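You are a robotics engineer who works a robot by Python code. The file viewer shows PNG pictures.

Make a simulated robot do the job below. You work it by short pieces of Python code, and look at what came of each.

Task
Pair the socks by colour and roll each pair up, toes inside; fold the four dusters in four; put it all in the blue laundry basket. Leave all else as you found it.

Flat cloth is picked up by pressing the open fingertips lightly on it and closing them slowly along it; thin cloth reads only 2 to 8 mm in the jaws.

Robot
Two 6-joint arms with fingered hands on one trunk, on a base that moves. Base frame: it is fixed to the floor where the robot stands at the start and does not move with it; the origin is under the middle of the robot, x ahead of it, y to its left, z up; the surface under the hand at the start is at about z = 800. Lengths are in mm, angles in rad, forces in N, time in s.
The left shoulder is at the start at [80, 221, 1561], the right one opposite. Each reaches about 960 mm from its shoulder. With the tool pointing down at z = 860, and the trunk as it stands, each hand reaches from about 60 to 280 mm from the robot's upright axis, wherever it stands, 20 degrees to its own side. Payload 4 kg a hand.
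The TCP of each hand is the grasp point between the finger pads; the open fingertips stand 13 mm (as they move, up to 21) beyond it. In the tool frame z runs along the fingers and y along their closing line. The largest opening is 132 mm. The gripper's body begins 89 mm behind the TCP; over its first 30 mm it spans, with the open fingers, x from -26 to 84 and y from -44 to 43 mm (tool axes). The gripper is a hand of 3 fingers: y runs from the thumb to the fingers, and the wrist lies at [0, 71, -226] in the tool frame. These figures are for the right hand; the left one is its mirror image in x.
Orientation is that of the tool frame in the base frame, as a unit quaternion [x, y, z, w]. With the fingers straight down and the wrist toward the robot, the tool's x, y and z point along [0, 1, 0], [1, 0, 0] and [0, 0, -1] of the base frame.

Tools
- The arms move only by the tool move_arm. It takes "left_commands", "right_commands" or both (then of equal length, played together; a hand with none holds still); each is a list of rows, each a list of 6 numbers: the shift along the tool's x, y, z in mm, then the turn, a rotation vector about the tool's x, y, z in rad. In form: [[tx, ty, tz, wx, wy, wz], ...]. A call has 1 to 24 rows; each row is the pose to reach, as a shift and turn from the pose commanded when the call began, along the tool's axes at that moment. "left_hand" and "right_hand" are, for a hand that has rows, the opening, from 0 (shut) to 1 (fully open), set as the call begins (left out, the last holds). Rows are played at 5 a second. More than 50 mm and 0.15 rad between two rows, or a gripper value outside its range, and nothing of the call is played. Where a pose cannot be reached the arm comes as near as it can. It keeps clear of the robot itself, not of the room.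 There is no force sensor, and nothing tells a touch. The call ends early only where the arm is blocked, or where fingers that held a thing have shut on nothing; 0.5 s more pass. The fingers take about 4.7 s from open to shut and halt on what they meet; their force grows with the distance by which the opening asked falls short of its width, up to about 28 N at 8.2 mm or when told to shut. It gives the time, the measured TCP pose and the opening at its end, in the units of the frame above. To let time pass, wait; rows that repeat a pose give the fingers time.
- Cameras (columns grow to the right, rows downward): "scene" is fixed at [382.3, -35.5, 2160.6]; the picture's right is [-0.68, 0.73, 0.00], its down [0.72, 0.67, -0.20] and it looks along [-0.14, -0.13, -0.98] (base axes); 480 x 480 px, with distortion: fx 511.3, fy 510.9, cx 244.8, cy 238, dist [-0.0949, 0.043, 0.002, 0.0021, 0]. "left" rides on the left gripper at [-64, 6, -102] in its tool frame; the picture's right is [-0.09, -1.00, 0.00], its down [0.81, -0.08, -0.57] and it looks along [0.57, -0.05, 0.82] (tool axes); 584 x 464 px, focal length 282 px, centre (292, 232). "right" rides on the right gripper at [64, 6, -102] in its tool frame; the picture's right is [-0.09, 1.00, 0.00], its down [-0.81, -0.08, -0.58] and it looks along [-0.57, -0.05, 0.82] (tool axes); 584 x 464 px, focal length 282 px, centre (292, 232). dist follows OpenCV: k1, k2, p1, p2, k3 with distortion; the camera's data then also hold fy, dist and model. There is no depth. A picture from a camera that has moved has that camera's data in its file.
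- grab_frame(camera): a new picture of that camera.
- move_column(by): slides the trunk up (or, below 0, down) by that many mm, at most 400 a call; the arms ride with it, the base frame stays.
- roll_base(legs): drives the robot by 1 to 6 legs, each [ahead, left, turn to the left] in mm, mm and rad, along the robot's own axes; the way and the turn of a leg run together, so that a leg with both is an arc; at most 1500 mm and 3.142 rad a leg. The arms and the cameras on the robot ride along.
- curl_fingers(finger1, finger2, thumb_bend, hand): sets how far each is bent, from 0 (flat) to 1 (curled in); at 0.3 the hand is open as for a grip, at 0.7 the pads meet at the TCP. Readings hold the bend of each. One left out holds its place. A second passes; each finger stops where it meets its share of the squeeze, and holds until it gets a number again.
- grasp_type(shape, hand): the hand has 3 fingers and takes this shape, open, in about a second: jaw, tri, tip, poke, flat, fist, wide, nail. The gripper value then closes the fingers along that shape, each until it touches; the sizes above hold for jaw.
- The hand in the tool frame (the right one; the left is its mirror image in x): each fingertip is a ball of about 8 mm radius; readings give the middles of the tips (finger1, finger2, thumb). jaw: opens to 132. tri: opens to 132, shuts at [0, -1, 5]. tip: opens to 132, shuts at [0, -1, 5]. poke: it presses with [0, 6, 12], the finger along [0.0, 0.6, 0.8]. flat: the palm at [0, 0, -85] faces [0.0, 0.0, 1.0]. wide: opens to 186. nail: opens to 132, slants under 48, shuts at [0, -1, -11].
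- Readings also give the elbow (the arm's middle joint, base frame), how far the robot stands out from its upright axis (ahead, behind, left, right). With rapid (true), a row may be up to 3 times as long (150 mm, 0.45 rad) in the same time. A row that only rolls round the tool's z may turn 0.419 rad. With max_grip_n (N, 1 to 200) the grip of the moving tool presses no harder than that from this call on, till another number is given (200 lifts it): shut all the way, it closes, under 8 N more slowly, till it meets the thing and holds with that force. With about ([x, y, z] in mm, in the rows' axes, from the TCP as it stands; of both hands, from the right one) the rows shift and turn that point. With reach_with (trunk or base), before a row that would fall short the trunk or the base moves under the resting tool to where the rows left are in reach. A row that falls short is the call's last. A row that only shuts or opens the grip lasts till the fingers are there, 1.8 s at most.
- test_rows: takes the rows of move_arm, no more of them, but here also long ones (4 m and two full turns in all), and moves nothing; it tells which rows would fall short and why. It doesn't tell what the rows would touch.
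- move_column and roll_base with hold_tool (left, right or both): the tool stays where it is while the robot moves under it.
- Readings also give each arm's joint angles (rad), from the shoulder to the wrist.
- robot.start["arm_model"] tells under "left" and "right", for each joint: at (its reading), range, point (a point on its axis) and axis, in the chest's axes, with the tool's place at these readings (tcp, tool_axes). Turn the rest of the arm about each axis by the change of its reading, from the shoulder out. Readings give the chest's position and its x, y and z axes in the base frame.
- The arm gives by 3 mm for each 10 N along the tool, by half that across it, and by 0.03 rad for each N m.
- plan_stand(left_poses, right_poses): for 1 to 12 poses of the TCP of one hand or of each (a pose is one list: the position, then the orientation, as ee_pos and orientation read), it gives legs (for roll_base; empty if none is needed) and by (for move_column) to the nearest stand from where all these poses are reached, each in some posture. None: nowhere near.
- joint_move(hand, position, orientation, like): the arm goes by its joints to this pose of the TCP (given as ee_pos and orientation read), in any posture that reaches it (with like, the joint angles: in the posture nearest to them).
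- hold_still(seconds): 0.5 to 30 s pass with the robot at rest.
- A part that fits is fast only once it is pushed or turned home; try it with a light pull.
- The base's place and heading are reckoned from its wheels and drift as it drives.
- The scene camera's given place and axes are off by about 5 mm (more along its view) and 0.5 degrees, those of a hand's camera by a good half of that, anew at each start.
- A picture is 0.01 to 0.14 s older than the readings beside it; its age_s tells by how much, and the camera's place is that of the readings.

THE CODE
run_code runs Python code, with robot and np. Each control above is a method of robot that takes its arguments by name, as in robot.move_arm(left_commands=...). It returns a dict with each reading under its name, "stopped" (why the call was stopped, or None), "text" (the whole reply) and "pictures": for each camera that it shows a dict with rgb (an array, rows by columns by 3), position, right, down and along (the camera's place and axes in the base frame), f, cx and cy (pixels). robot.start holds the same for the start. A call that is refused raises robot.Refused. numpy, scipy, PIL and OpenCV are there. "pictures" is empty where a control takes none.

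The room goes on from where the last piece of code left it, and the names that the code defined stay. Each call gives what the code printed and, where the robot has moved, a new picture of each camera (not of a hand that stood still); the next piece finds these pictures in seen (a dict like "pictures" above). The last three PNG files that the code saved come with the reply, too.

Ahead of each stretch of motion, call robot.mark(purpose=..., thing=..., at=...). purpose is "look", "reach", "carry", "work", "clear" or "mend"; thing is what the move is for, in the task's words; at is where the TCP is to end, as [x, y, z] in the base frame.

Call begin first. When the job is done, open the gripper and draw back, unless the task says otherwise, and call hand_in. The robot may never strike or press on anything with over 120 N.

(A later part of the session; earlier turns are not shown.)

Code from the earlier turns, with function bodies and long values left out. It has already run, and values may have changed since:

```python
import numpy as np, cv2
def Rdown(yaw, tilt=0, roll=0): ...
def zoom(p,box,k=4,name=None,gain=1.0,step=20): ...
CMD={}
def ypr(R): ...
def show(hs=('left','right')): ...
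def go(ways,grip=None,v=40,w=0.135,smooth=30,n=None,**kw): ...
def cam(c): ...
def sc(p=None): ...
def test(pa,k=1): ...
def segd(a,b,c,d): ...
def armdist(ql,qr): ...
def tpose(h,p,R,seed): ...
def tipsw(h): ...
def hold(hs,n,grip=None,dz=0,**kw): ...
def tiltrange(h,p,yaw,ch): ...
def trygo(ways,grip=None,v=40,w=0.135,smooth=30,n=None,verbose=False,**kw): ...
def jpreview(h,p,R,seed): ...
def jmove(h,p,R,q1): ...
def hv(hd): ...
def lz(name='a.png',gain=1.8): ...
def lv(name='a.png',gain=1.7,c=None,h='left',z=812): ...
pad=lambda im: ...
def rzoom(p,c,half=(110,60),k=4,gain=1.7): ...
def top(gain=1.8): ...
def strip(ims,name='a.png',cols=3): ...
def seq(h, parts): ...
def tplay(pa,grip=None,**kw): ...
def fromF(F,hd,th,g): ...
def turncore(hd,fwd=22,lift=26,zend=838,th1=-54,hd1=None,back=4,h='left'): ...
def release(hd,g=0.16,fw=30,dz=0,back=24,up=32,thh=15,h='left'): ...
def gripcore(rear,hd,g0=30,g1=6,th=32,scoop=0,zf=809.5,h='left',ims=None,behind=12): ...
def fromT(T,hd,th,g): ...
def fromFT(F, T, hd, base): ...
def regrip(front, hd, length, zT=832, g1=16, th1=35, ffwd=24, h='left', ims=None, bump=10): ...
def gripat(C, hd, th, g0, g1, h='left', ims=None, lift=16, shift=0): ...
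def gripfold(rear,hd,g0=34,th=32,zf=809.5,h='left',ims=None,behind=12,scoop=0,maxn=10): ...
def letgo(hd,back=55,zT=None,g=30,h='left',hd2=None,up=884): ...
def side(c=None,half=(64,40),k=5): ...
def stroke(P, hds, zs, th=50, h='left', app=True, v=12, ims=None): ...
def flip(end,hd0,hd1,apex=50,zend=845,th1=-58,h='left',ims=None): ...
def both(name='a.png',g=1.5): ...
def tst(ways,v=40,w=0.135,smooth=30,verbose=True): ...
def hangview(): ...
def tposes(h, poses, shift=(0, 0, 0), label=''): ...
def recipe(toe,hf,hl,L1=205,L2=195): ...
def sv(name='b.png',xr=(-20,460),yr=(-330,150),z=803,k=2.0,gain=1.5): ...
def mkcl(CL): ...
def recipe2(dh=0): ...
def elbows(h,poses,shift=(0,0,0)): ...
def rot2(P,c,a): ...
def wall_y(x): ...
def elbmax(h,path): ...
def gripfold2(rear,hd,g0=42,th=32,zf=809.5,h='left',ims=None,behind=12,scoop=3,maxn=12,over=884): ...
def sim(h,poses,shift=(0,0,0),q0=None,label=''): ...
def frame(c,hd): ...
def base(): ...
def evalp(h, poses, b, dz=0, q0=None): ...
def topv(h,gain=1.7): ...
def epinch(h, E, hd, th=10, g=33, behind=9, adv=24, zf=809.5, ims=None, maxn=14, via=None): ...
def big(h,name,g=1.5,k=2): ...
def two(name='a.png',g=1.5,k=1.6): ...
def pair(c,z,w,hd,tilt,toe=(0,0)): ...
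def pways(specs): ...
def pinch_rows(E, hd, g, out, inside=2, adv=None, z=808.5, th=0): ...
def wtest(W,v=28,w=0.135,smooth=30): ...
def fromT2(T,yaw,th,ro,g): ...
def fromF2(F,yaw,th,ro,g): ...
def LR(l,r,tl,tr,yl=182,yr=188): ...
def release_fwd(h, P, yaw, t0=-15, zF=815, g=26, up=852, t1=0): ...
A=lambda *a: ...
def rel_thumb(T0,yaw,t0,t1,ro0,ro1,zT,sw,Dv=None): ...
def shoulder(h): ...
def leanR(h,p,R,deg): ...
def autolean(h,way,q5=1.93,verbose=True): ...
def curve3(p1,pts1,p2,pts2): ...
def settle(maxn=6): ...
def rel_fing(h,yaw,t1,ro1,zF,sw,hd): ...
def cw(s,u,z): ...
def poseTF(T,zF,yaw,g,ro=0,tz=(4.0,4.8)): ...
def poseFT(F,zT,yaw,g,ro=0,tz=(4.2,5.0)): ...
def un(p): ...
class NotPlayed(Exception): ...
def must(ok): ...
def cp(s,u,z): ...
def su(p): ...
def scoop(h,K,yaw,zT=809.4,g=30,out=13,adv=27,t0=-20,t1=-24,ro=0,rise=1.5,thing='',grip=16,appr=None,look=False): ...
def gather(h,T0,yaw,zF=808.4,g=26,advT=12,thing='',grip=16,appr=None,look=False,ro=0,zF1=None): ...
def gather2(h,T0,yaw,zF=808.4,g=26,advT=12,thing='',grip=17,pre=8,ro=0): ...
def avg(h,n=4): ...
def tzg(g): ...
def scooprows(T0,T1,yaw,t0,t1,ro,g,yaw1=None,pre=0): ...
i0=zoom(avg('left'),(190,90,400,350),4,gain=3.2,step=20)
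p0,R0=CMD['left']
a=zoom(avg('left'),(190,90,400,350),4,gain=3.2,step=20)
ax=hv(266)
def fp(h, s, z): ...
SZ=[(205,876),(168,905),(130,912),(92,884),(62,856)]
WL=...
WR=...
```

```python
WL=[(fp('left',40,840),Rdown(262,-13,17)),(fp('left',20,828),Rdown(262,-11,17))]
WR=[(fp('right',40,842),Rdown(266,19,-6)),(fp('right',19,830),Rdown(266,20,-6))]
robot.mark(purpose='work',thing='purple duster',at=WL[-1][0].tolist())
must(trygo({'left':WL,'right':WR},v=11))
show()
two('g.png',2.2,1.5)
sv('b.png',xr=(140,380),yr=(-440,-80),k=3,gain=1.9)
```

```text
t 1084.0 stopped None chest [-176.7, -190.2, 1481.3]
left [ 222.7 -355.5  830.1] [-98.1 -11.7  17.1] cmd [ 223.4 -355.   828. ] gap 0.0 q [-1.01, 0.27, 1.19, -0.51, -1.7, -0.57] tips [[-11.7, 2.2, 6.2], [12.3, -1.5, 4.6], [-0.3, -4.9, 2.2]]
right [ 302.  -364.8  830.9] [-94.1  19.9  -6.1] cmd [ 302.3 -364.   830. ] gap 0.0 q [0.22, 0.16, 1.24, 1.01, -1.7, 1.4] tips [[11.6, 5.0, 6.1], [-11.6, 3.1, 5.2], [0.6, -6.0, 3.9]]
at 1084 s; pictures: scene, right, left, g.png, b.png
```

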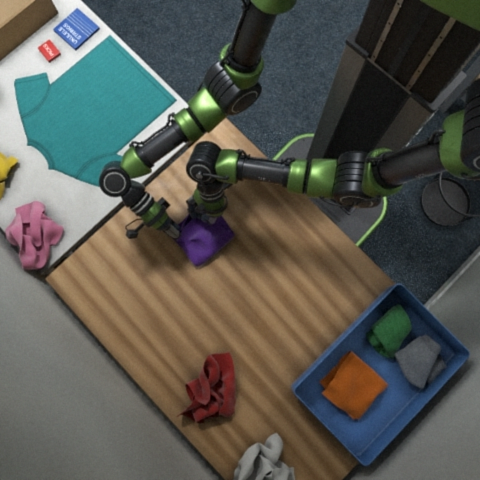

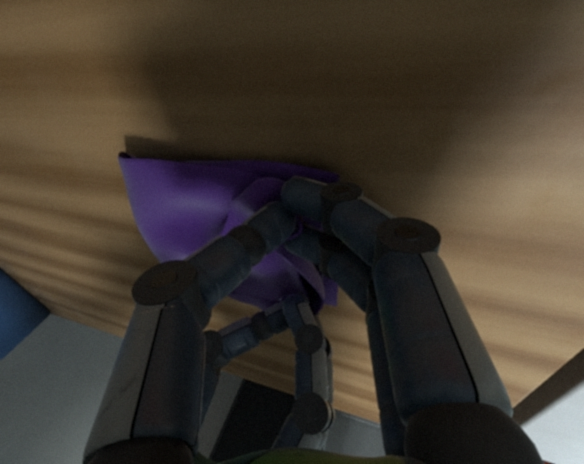

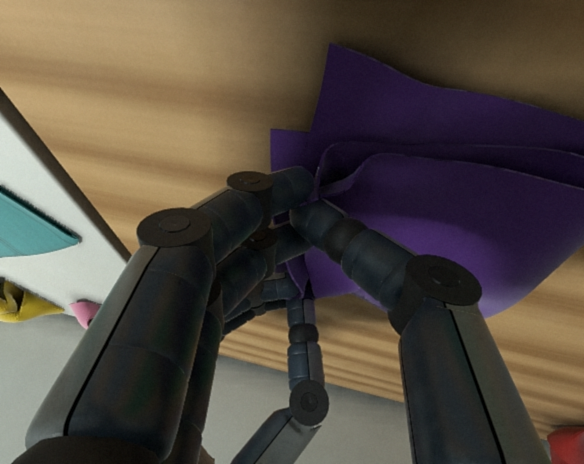

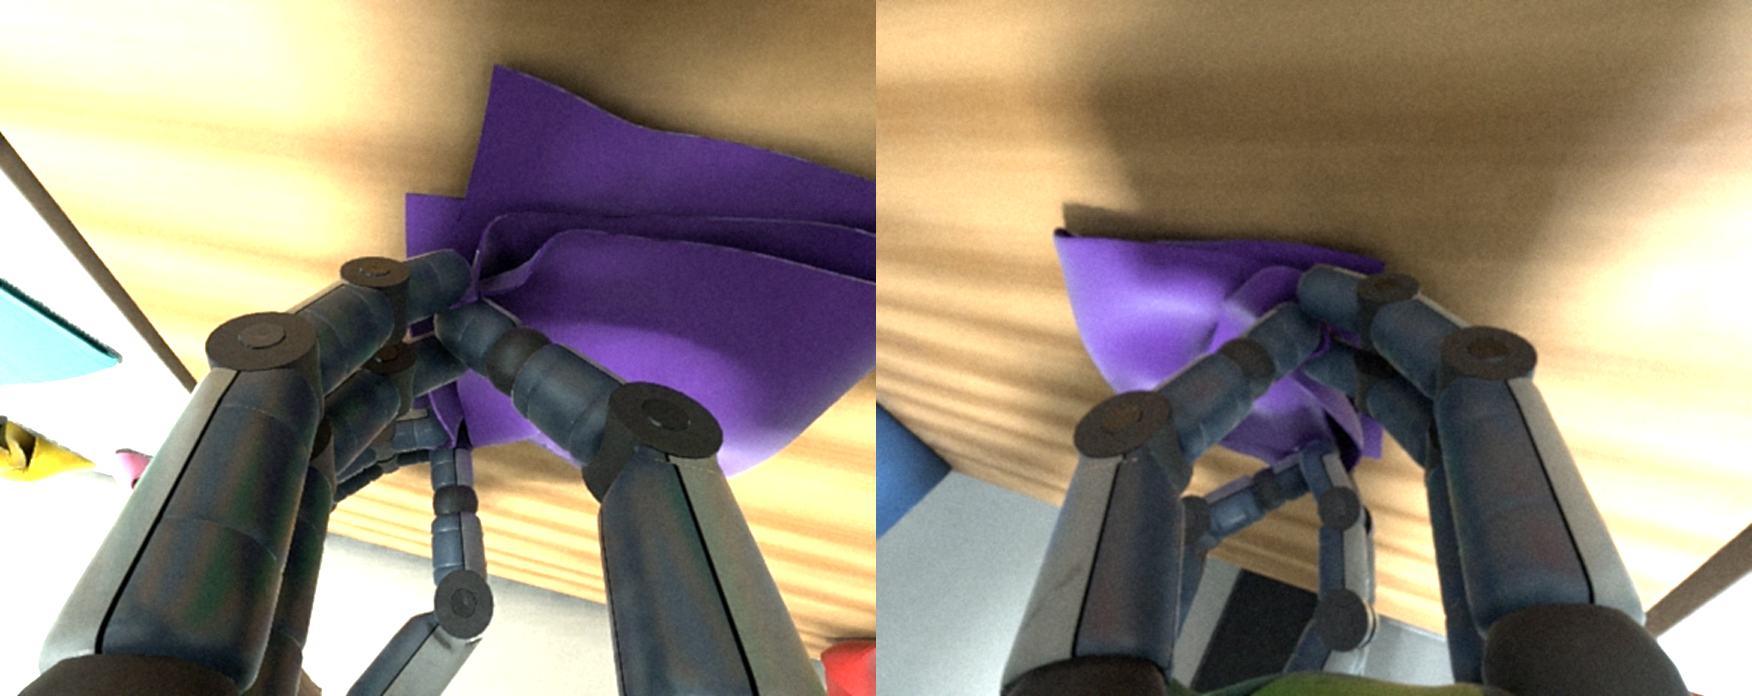

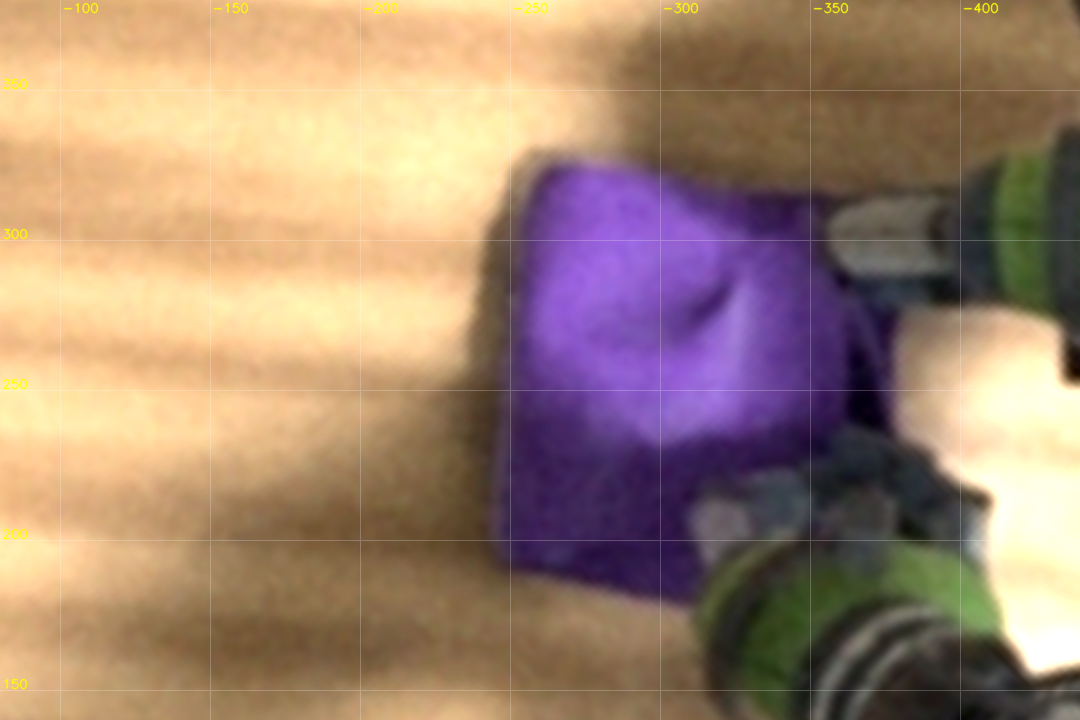

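```python
def relrows(h,zT,dy,t1,ro1,gs=(2,7,13,18,24,26)):
    P,R=CMD[h];y0,t0,ro0=ypr(R);y0%=360;T0=P+R@A(0,-6,4);Y=hv(y0);rows=[]
    for i,g in enumerate(gs):
        k=(i+1)/len(gs);T=T0+Y*dy*k;T[2]=T0[2]+(zT-T0[2])*k
        rows.append(fromT2(T,y0,t0+(t1-t0)*k,ro0+(ro1-ro0)*k,g))
    return rows
rl=relrows('left',819,8,-14,17);rr=relrows('right',822,7,6,-6)
for r_ in (rl,rr):
    p,R=r_[-1];r_+=[(p+A(0,0,8),R),(p+A(0,1,22),R),(p+A(0,3,38),R)]
robot.mark(purpose='clear',thing='purple duster',at=rl[-1][0].tolist())
must(tplay({'left':rl,'right':rr},{'left':26/132,'right':26/132}))
show()
two('g.png',2.2,1.5)
sv('b.png',xr=(140,380),yr=(-440,-80),k=3,gain=1.9)
```

```text
NOT PLAYED: ['left hand would fall short: row 5 (row 5: the arm would meet the other arm; short by 4.0 mm and 0.017 rad; another posture of the arm reaches the last pose; with reach_with the robot looks for a place from which the rows are in reach)', 'right hand would fall short: row 4, 5 (row 4: the arm would meet the other arm; short by 3.0 mm and 0.035 rad; another posture of the arm reaches the last pose; with reach_with the robot looks for a place from which the rows are in reach)']
Traceback (most recent call last):
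  File "code394", line 12, in <module>
    must(tplay({'left':rl,'right':rr},{'left':26/132,'right':26/132}))
    ~~~~^^^^^^^^^^^^^^^^^^^^^^^^^^^^^^^^^^^^^^^^^^^^^^^^^^^^^^^^^^^^^^
  File "code297", line 3, in must
    if not ok: raise NotPlayed('motion not played or stopped')
               ^^^^^^^^^^^^^^^^^^^^^^^^^^^^^^^^^^^^^^^^^^^^^^^
NotPlayed: motion not played or stopped
at 1084 s; pictures: scene
```

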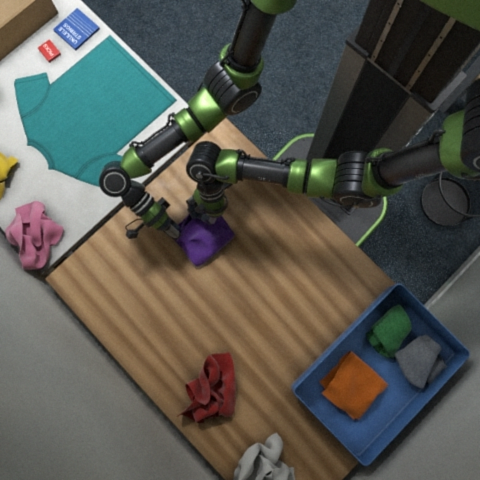

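```python
rl=relrows('left',819,8,-17,17);rr=relrows('right',825,7,17,-6)
for r_ in (rl,rr):
    p,R=r_[-1];r_+=[(p+A(0,0,8),R),(p+A(0,1,22),R),(p+A(0,3,38),R)]
robot.mark(purpose='clear',thing='purple duster',at=rl[-1][0].tolist())
must(tplay({'left':rl,'right':rr},{'left':26/132,'right':26/132}))
show()
two('g.png',2.2,1.5)
sv('b.png',xr=(140,380),yr=(-440,-80),k=3,gain=1.9)
```

```text
t 1086.4 stopped None chest [-176.8, -190.3, 1481.2]
left [ 219.6 -374.6  869.2] [-98.  -17.6  17. ] cmd [ 220.2 -374.6  867.1] gap 27.0 q [-1.0, 0.24, 1.35, -0.44, -1.74, -0.6] tips [[-12.3, 21.1, 5.0], [12.3, 20.7, 5.7], [-0.4, -22.3, 3.4]]
right [ 300.2 -384.1  861.1] [-94.   17.2  -5.9] cmd [ 300.8 -383.2  860.4] gap 27.0 q [0.25, 0.13, 1.38, 0.97, -1.77, 1.48] tips [[12.5, 21.3, 5.2], [-12.4, 20.8, 5.0], [0.4, -22.0, 4.1]]
at 1086 s; pictures: scene, right, left, g.png, b.png
```

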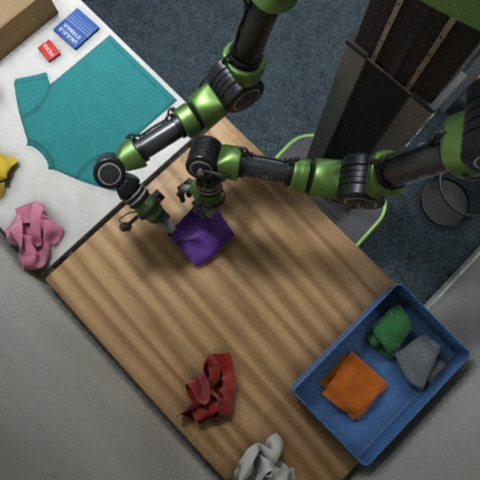

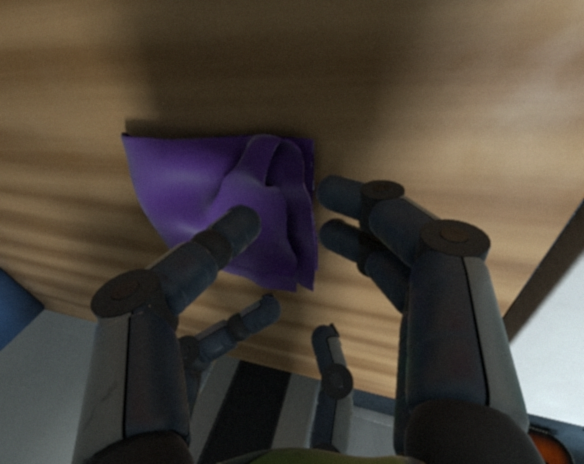

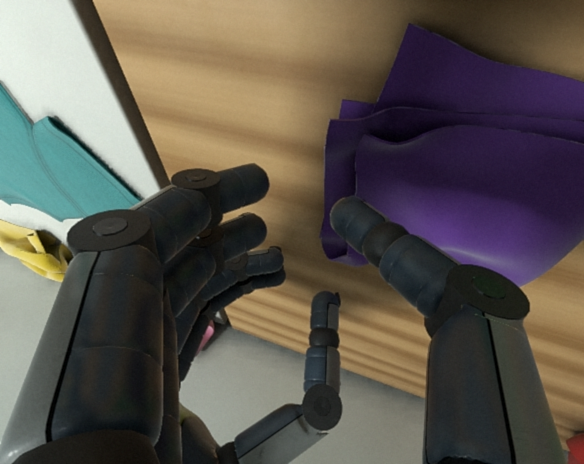

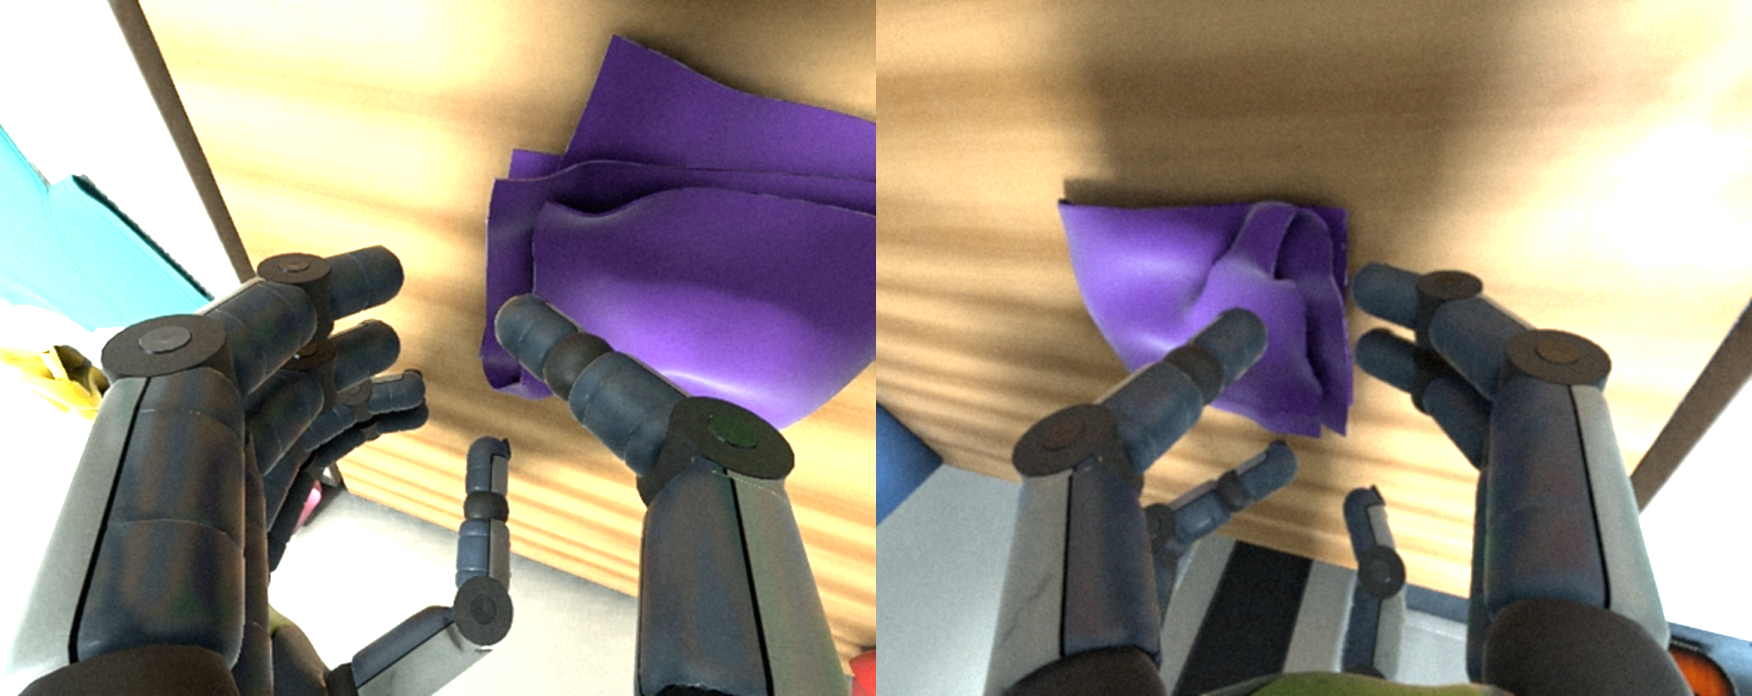

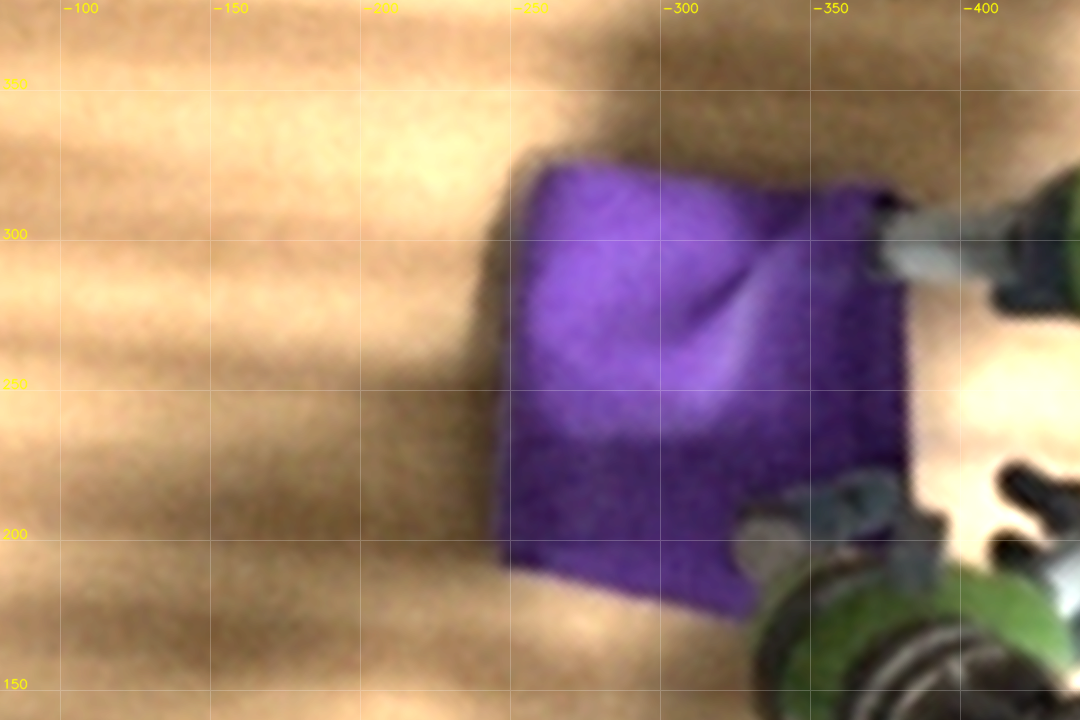

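```python
TR=A(306,-298,816.0)
PR,RR=poseTF(TR+A(0,0,32),852,200,14,0,(4.2,4.8))
PL,RL=fromT2(A(266,-150,852),266,-21,4,42)
WL=[(A(222,-335,885),Rdown(262,-18,17)),(A(245,-240,885),Rdown(264,-20,10)),(PL,RL)]
WR=[(A(302,-380,875),Rdown(255,14,-6)),(A(298,-345,878),Rdown(225,4,-4)),(PR,RR)]
ok=wtest({'left':WL,'right':WR},v=30)
if ok:
    robot.mark(purpose='reach',thing='purple duster',at=PR.tolist())
    must(trygo({'left':WL,'right':WR},{'left':42/132,'right':14/132},v=30))
    show();two('g.png',2.2,1.5)
```

```text
left n 11 err 0.2@0 margin 0.22 dq 0.09 step 21 0.030 zmin 866 wrist xmax 249 ymax -161 zmin 1099 qend [-0.5, 0.04, 1.62, -0.33, -1.75, -1.14]
right n 11 err 10.7@10 margin 0.00 dq 0.20 step 12 0.124 zmin 855 wrist xmax 307 ymax -316 zmin 1062 qend [-0.26, -0.03, 1.66, 0.06, -1.08, 3.0]
    ['every row is in reach'] (338, array([ -52.,    6., 1108.]))
right n 11 err 10.7@10 margin 0.00 dq 0.20 step 12 0.124 zmin 855 wrist xmax 307 ymax -316 zmin 1062 qend [-0.26, -0.03, 1.66, 0.06, -1.08, 3.0]
right n 11 err 10.7@10 margin 0.00 dq 0.20 step 12 0.124 zmin 855 wrist xmax 307 ymax -316 zmin 1062 qend [-0.26, -0.03, 1.66, 0.06, -1.08, 3.0]
t 1089.1 stopped None chest [-176.8, -189.1, 1481.3]
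left [ 263.5 -175.5  867.1] [-93.9 -21.8   3.9] cmd [ 263.9 -176.5  866.5] gap 42.5 q [-0.49, 0.03, 1.64, -0.32, -1.74, -1.15] tips [[-11.4, 29.2, 5.5], [12.7, 28.3, 5.0], [-0.5, -29.8, 4.4]]
right [ 292.  -305.4  856. ] [-158.8   -8.    -0.3] cmd [ 291.7 -303.2  854.5] gap 14.8 q [-0.26, -0.04, 1.68, 0.08, -1.08, 3.01] tips [[11.9, 15.1, 5.7], [-11.7, 15.0, 5.0], [-0.3, -16.4, 4.3]]
at 1089 s; pictures: scene, right, left, g.png
```

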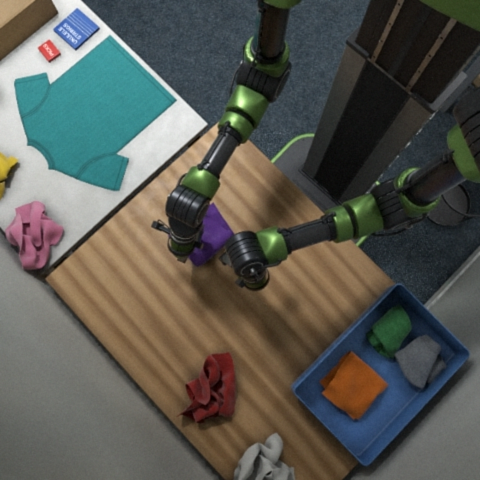

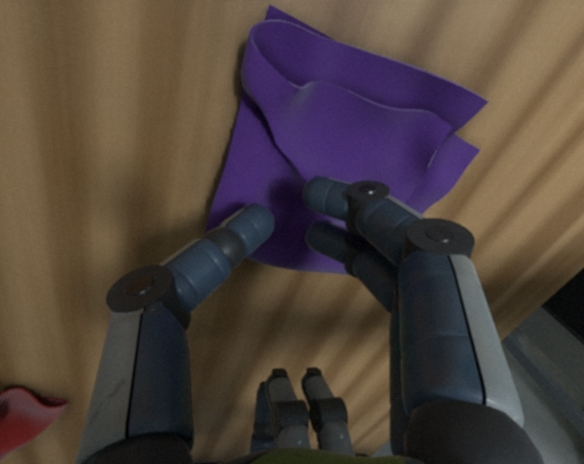

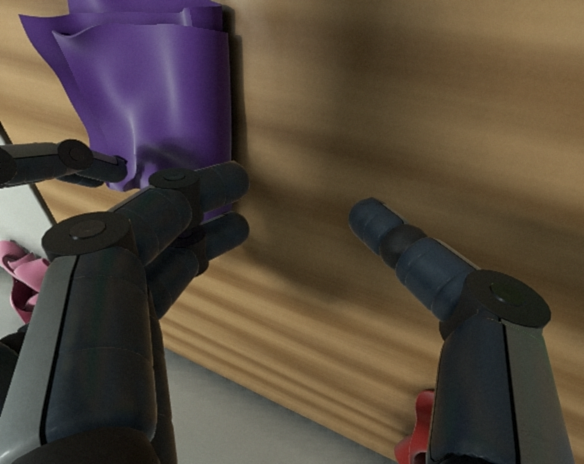

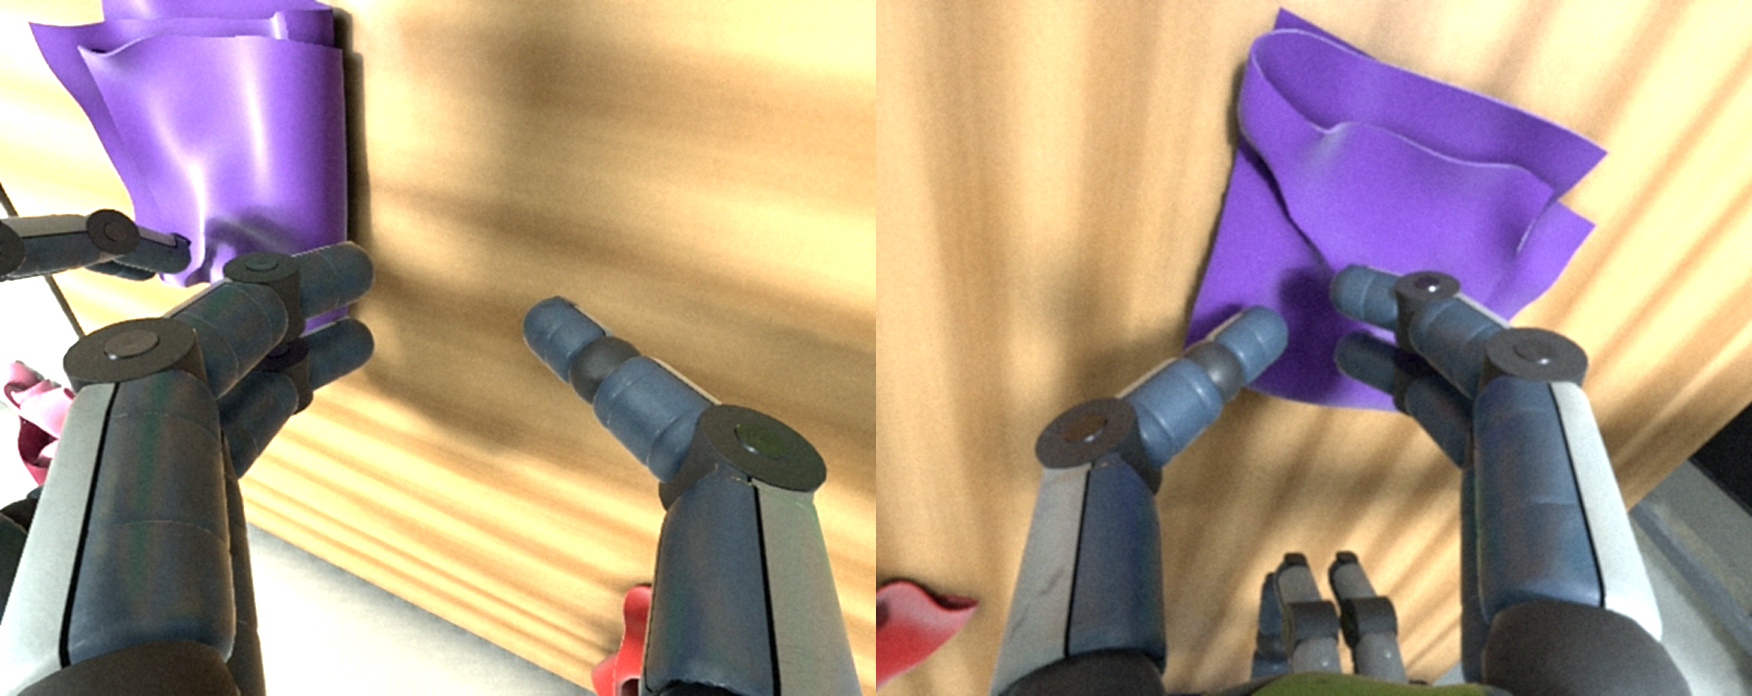

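```python
TR=A(302,-292,813.8);yw=226
P,R=poseTF(TR,817.6,yw,14.8,0,tzg(15))
robot.mark(purpose='work',thing='purple duster',at=poseTF(TR,817,yw,84,0,tzg(84))[0].tolist())
must(trygo({'right':[(P+A(0,0,22),Rdown(216,-8)),(P+A(0,0,8),R),(P,R)]},v=14,smooth=8))
print(np.round(tipsw('right'),1));i0=topv('right',2.4)
gs=[min(84,14.8+5.6*(i+0.8)) for i in range(13)]
must(tplay({'right':[poseTF(TR,817.4,yw,g,0,tzg(g)) for g in gs]},{'right':84/132}))
show(('right',));print(np.round(tipsw('right'),1))
two('g.png',2.2,1.5)
```

```text
[[ 289.3 -324.9  818. ]
 [ 272.2 -308.7  818.8]
 [ 301.8 -293.5  815.5]]
t 1093.7 stopped None chest [-177.1, -189.3, 1481.3]
right [ 267.7 -330.4  821.1] [-133.    -2.3   -0.3] cmd [ 266.7 -328.5  820. ] gap 83.5 q [-0.11, -0.13, 1.66, 0.48, -1.05, 2.28] tips [[12.0, 50.3, 5.8], [-12.1, 49.7, 5.0], [-0.1, -50.9, 4.8]]
[[ 242.  -375.5  817.3]
 [ 224.8 -358.6  818.2]
 [ 302.1 -293.2  814.2]]
at 1094 s; pictures: scene, right, g.png
```

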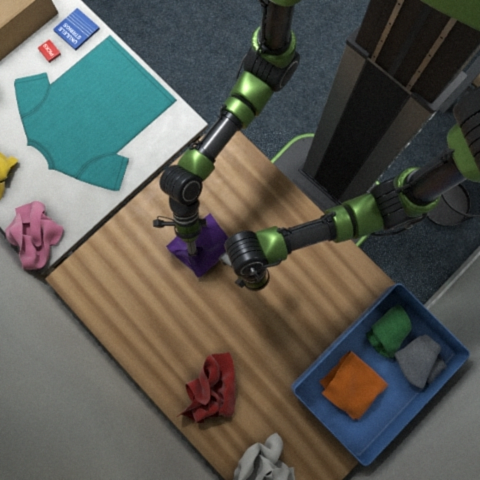

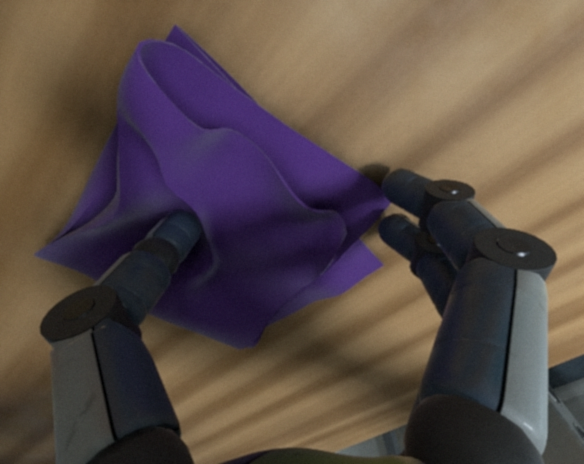

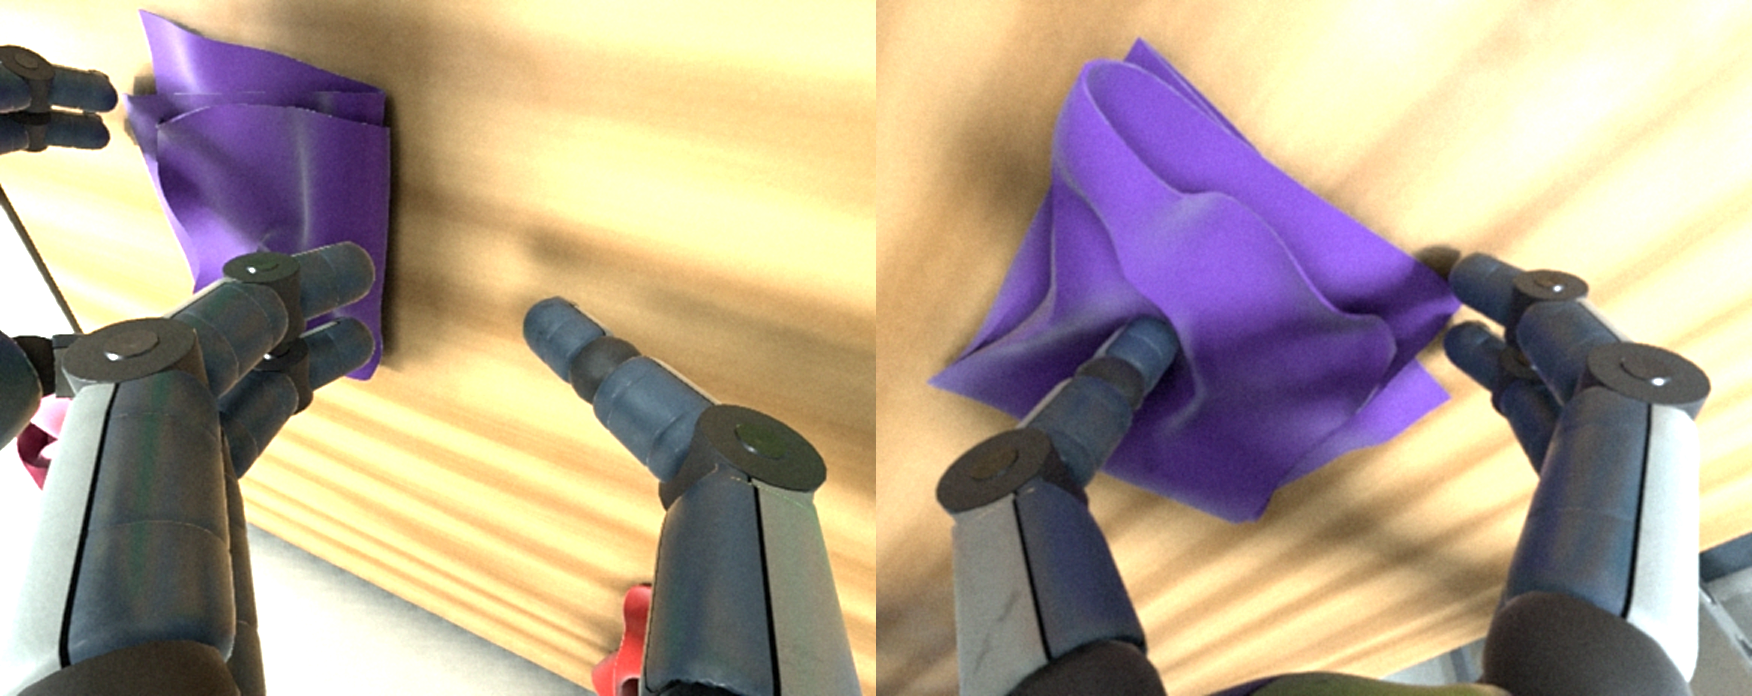

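```python
p0,R0=CMD['right']
robot.mark(purpose='clear',thing='purple duster',at=[262,-375,880])
must(trygo({'right':[(p0+A(0,0,30),R0),(A(262,-375,880),Rdown(240,6,0))]},v=25,smooth=14))
show(('right',))
two('g.png',2.0,1.5)
sv('b.png',xr=(140,380),yr=(-440,-140),k=3,gain=1.9)
```

```text
t 1095.4 stopped None chest [-177.1, -189.4, 1481.2]
right [ 263.6 -378.   881.1] [-119.     6.8    0.3] cmd [ 262. -375.  880.] gap 83.5 q [0.16, -0.17, 1.83, 0.77, -1.38, 1.87] tips [[12.0, 50.3, 5.8], [-12.1, 49.7, 5.0], [-0.1, -50.9, 4.8]]
at 1095 s; pictures: scene, right, g.png, b.png
```

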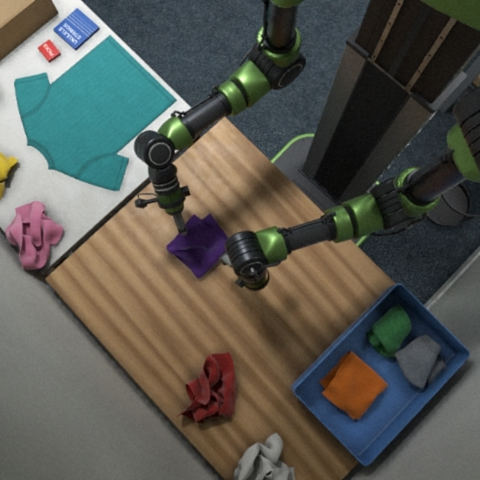

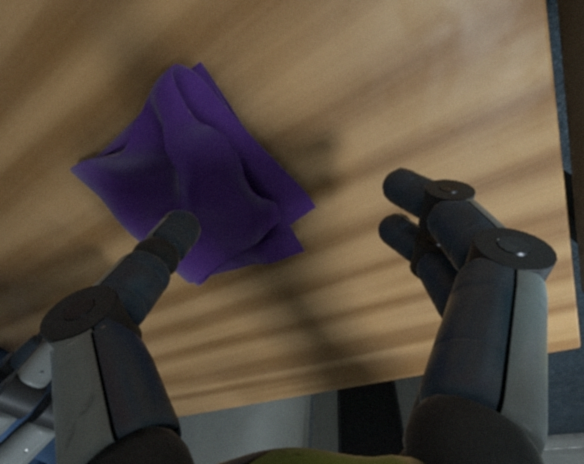

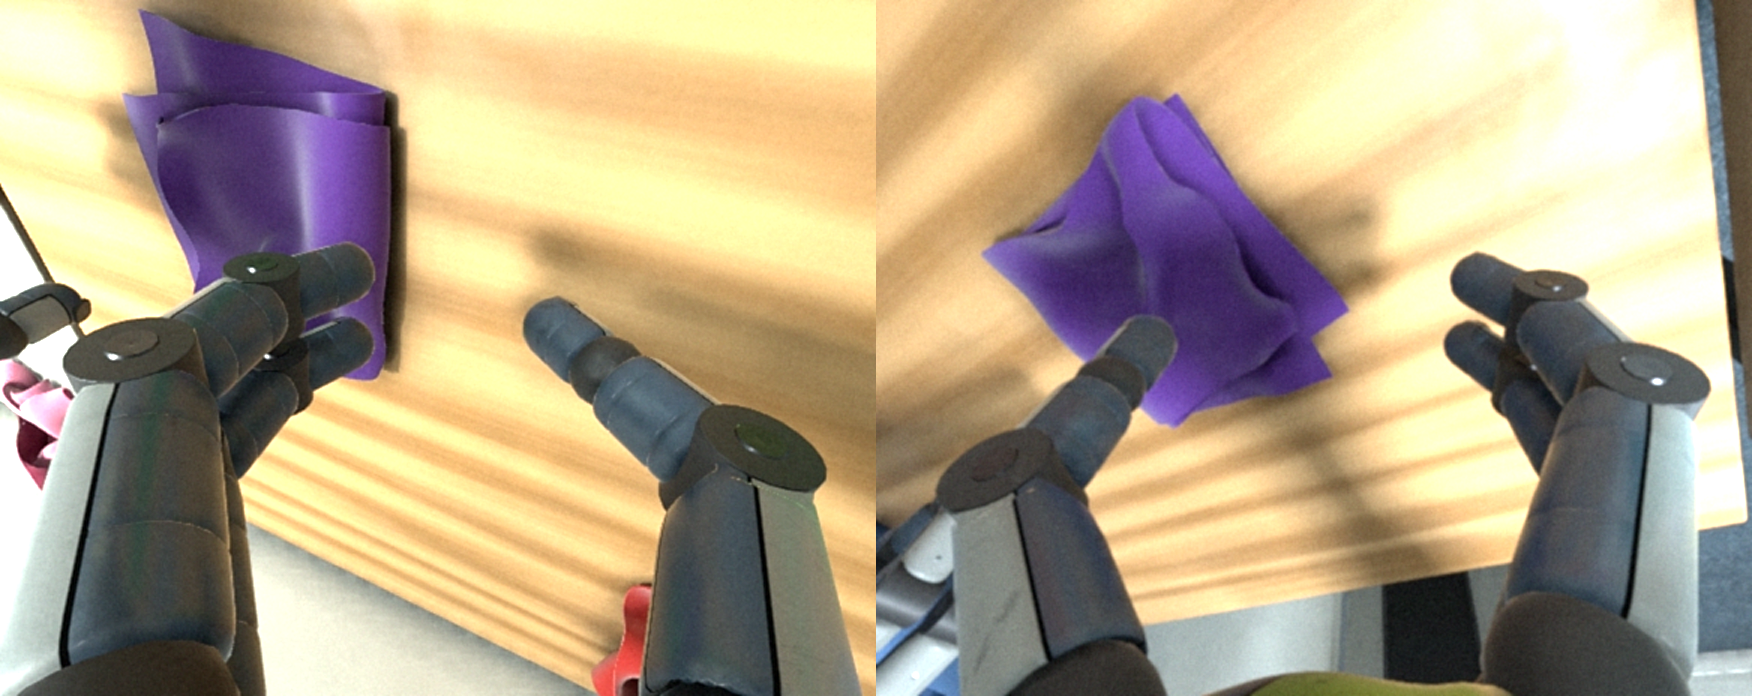

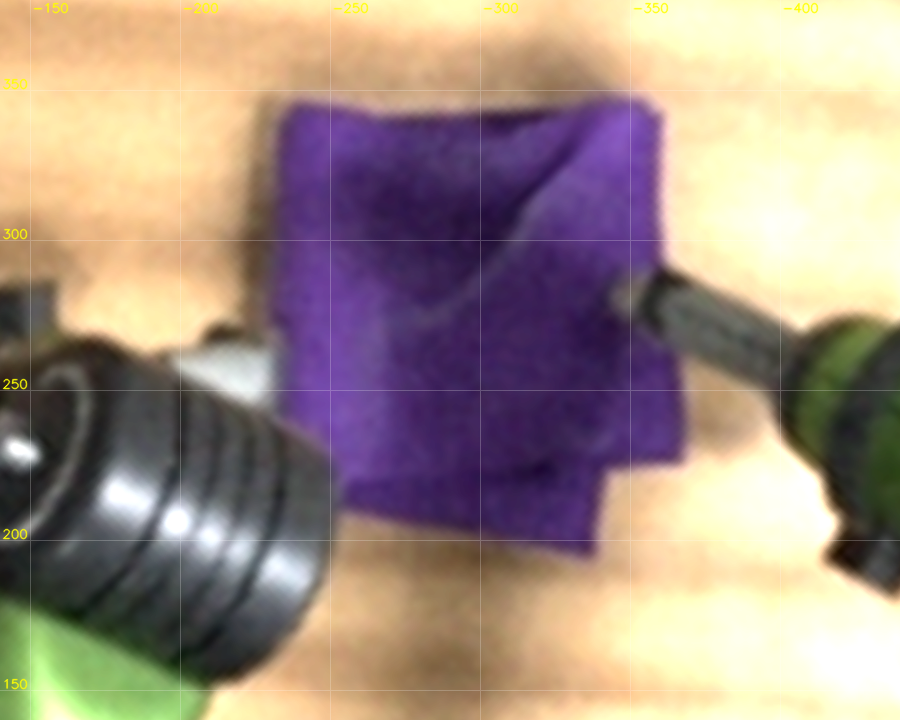

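```python
PR,RR=fromT2(A(275,-345,814.2),240,0,0,83.5)
T0=A(287,-217,809.2)
PL,RL=fromT2(T0,270,-24,2,48)
WL=[(PL+A(-6,22,26),RL),(PL+A(0,5,6),RL),(PL,RL)]
WR=[(PR+A(0,0,36),Rdown(240,3,0)),(PR+A(0,0,12),RR),(PR,RR)]
robot.mark(purpose='reach',thing='purple duster',at=PL.tolist())
must(trygo({'left':WL,'right':WR},{'left':48/132},v=18,smooth=12))
show();print(np.round(tipsw('left'),1),np.round(tipsw('right'),1))
two('g.png',2.2,1.5)
```

```text
t 1097.1 stopped None chest [-176.9, -189.8, 1481.3]
left [ 286.5 -245.5  827.8] [-90.  -24.5   1.8] cmd [ 286.9 -245.5  826.3] gap 48.0 q [-0.58, 0.2, 1.32, -0.24, -1.64, -0.97] tips [[-12.0, 31.4, 5.2], [12.1, 31.8, 4.8], [0.2, -32.9, 3.6]]
right [ 251.5 -391.8  819.3] [-119.1    0.7   -0.2] cmd [ 249.6 -389.   818.2] gap 83.5 q [0.14, -0.15, 1.66, 0.69, -1.29, 1.81] tips [[12.0, 50.3, 5.8], [-12.1, 49.7, 5.0], [-0.1, -50.9, 4.8]]
[[ 274.6 -276.4  835.7]
 [ 298.7 -276.3  837. ]
 [ 286.8 -217.   810.9]] [[ 237.6 -441.5  812.9]
 [ 216.8 -429.3  813.8]
 [ 276.2 -347.2  815.1]]
at 1097 s; pictures: scene, right, left, g.png
```

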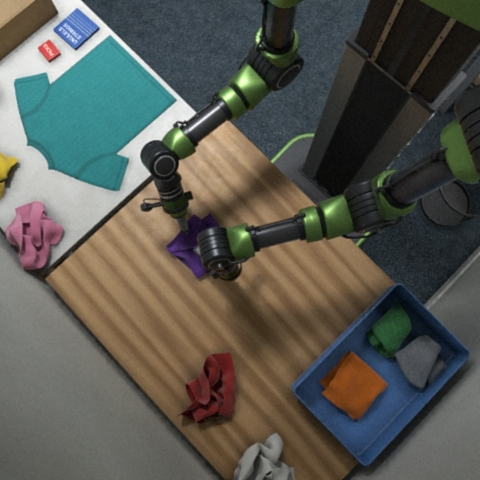

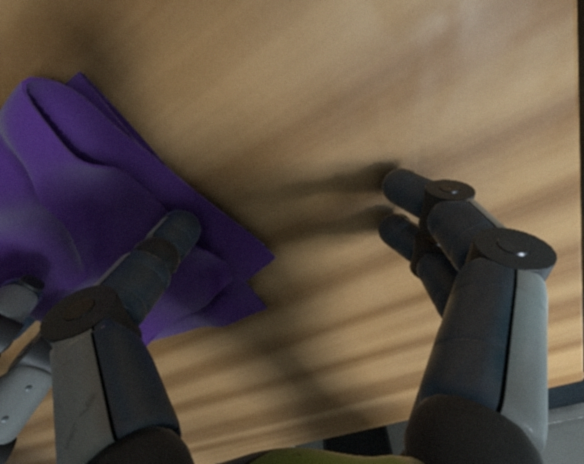

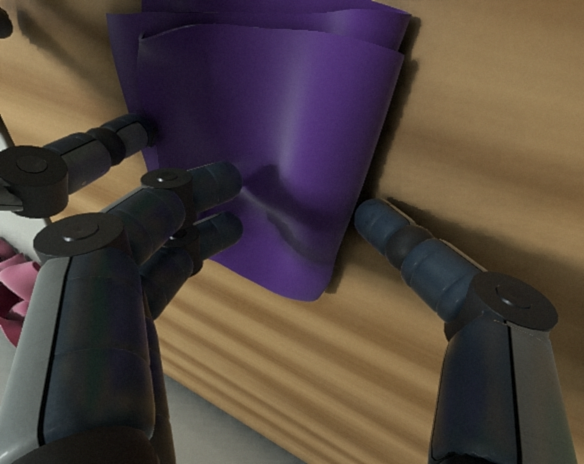

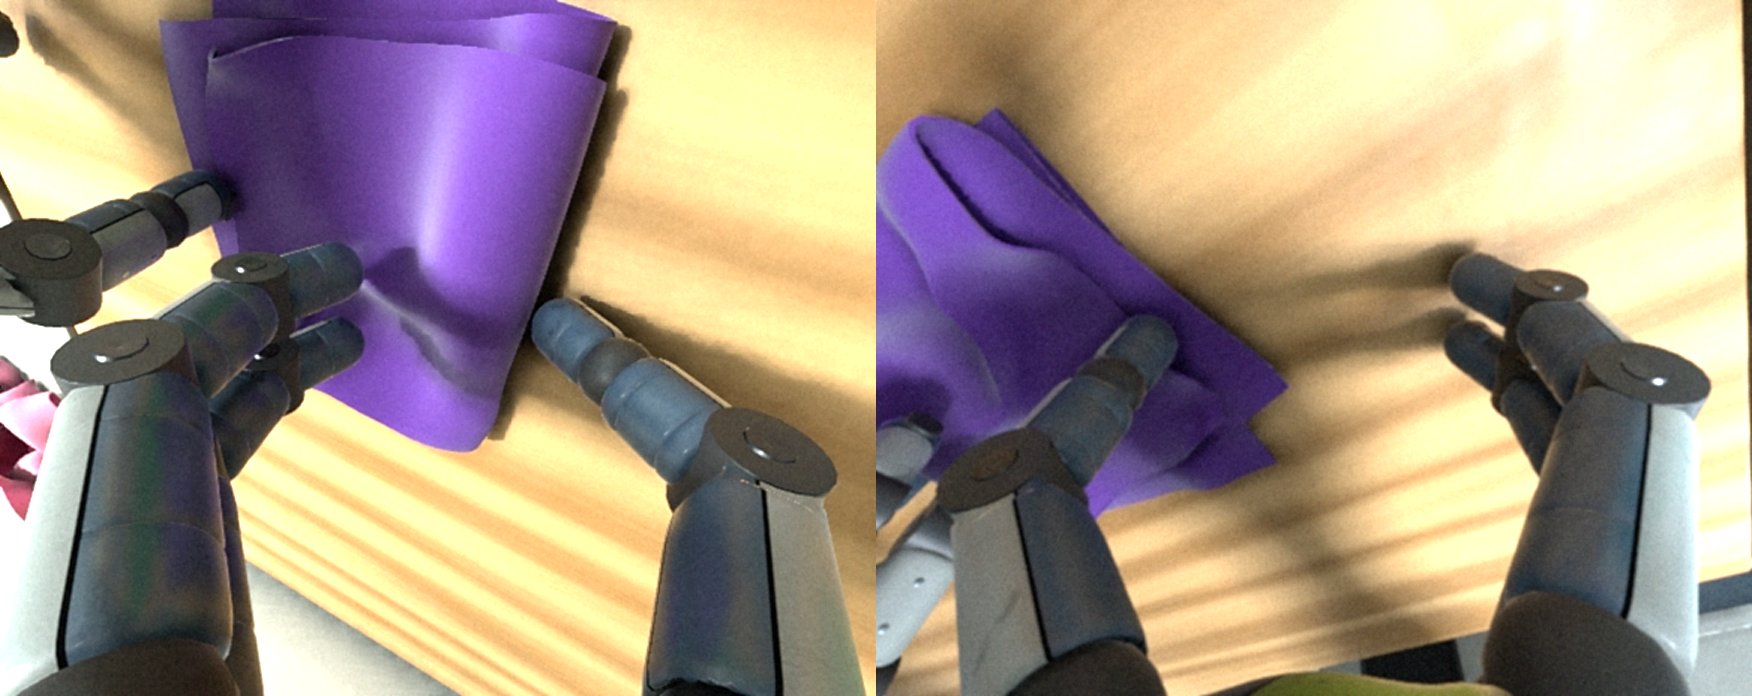

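```python
rows=[fromT2(A(287,-217-6.5*(i+1),808.0),270,-24,2,max(24,48-5.6*(i+1))) for i in range(5)]
robot.mark(purpose='work',thing='purple duster',at=rows[-1][0].tolist())
must(tplay({'left':rows},{'left':24/132}))
show(('left',));print(np.round(tipsw('left'),1))
big('left','a.png',2.4)
```

```text
t 1098.6 stopped None chest [-177.0, -189.7, 1481.3]
left [ 286.6 -266.5  822. ] [-90.  -24.4   1.8] cmd [ 286.9 -267.1  820.2] gap 24.5 q [-0.61, 0.24, 1.25, -0.24, -1.62, -0.93] tips [[-12.0, 20.5, 5.4], [12.9, 20.5, 5.1], [-0.2, -21.6, 4.8]]
[[ 274.8 -287.5  825.2]
 [ 299.6 -287.1  826.2]
 [ 286.6 -248.8  808.7]]
at 1099 s; pictures: scene, left, a.png
```

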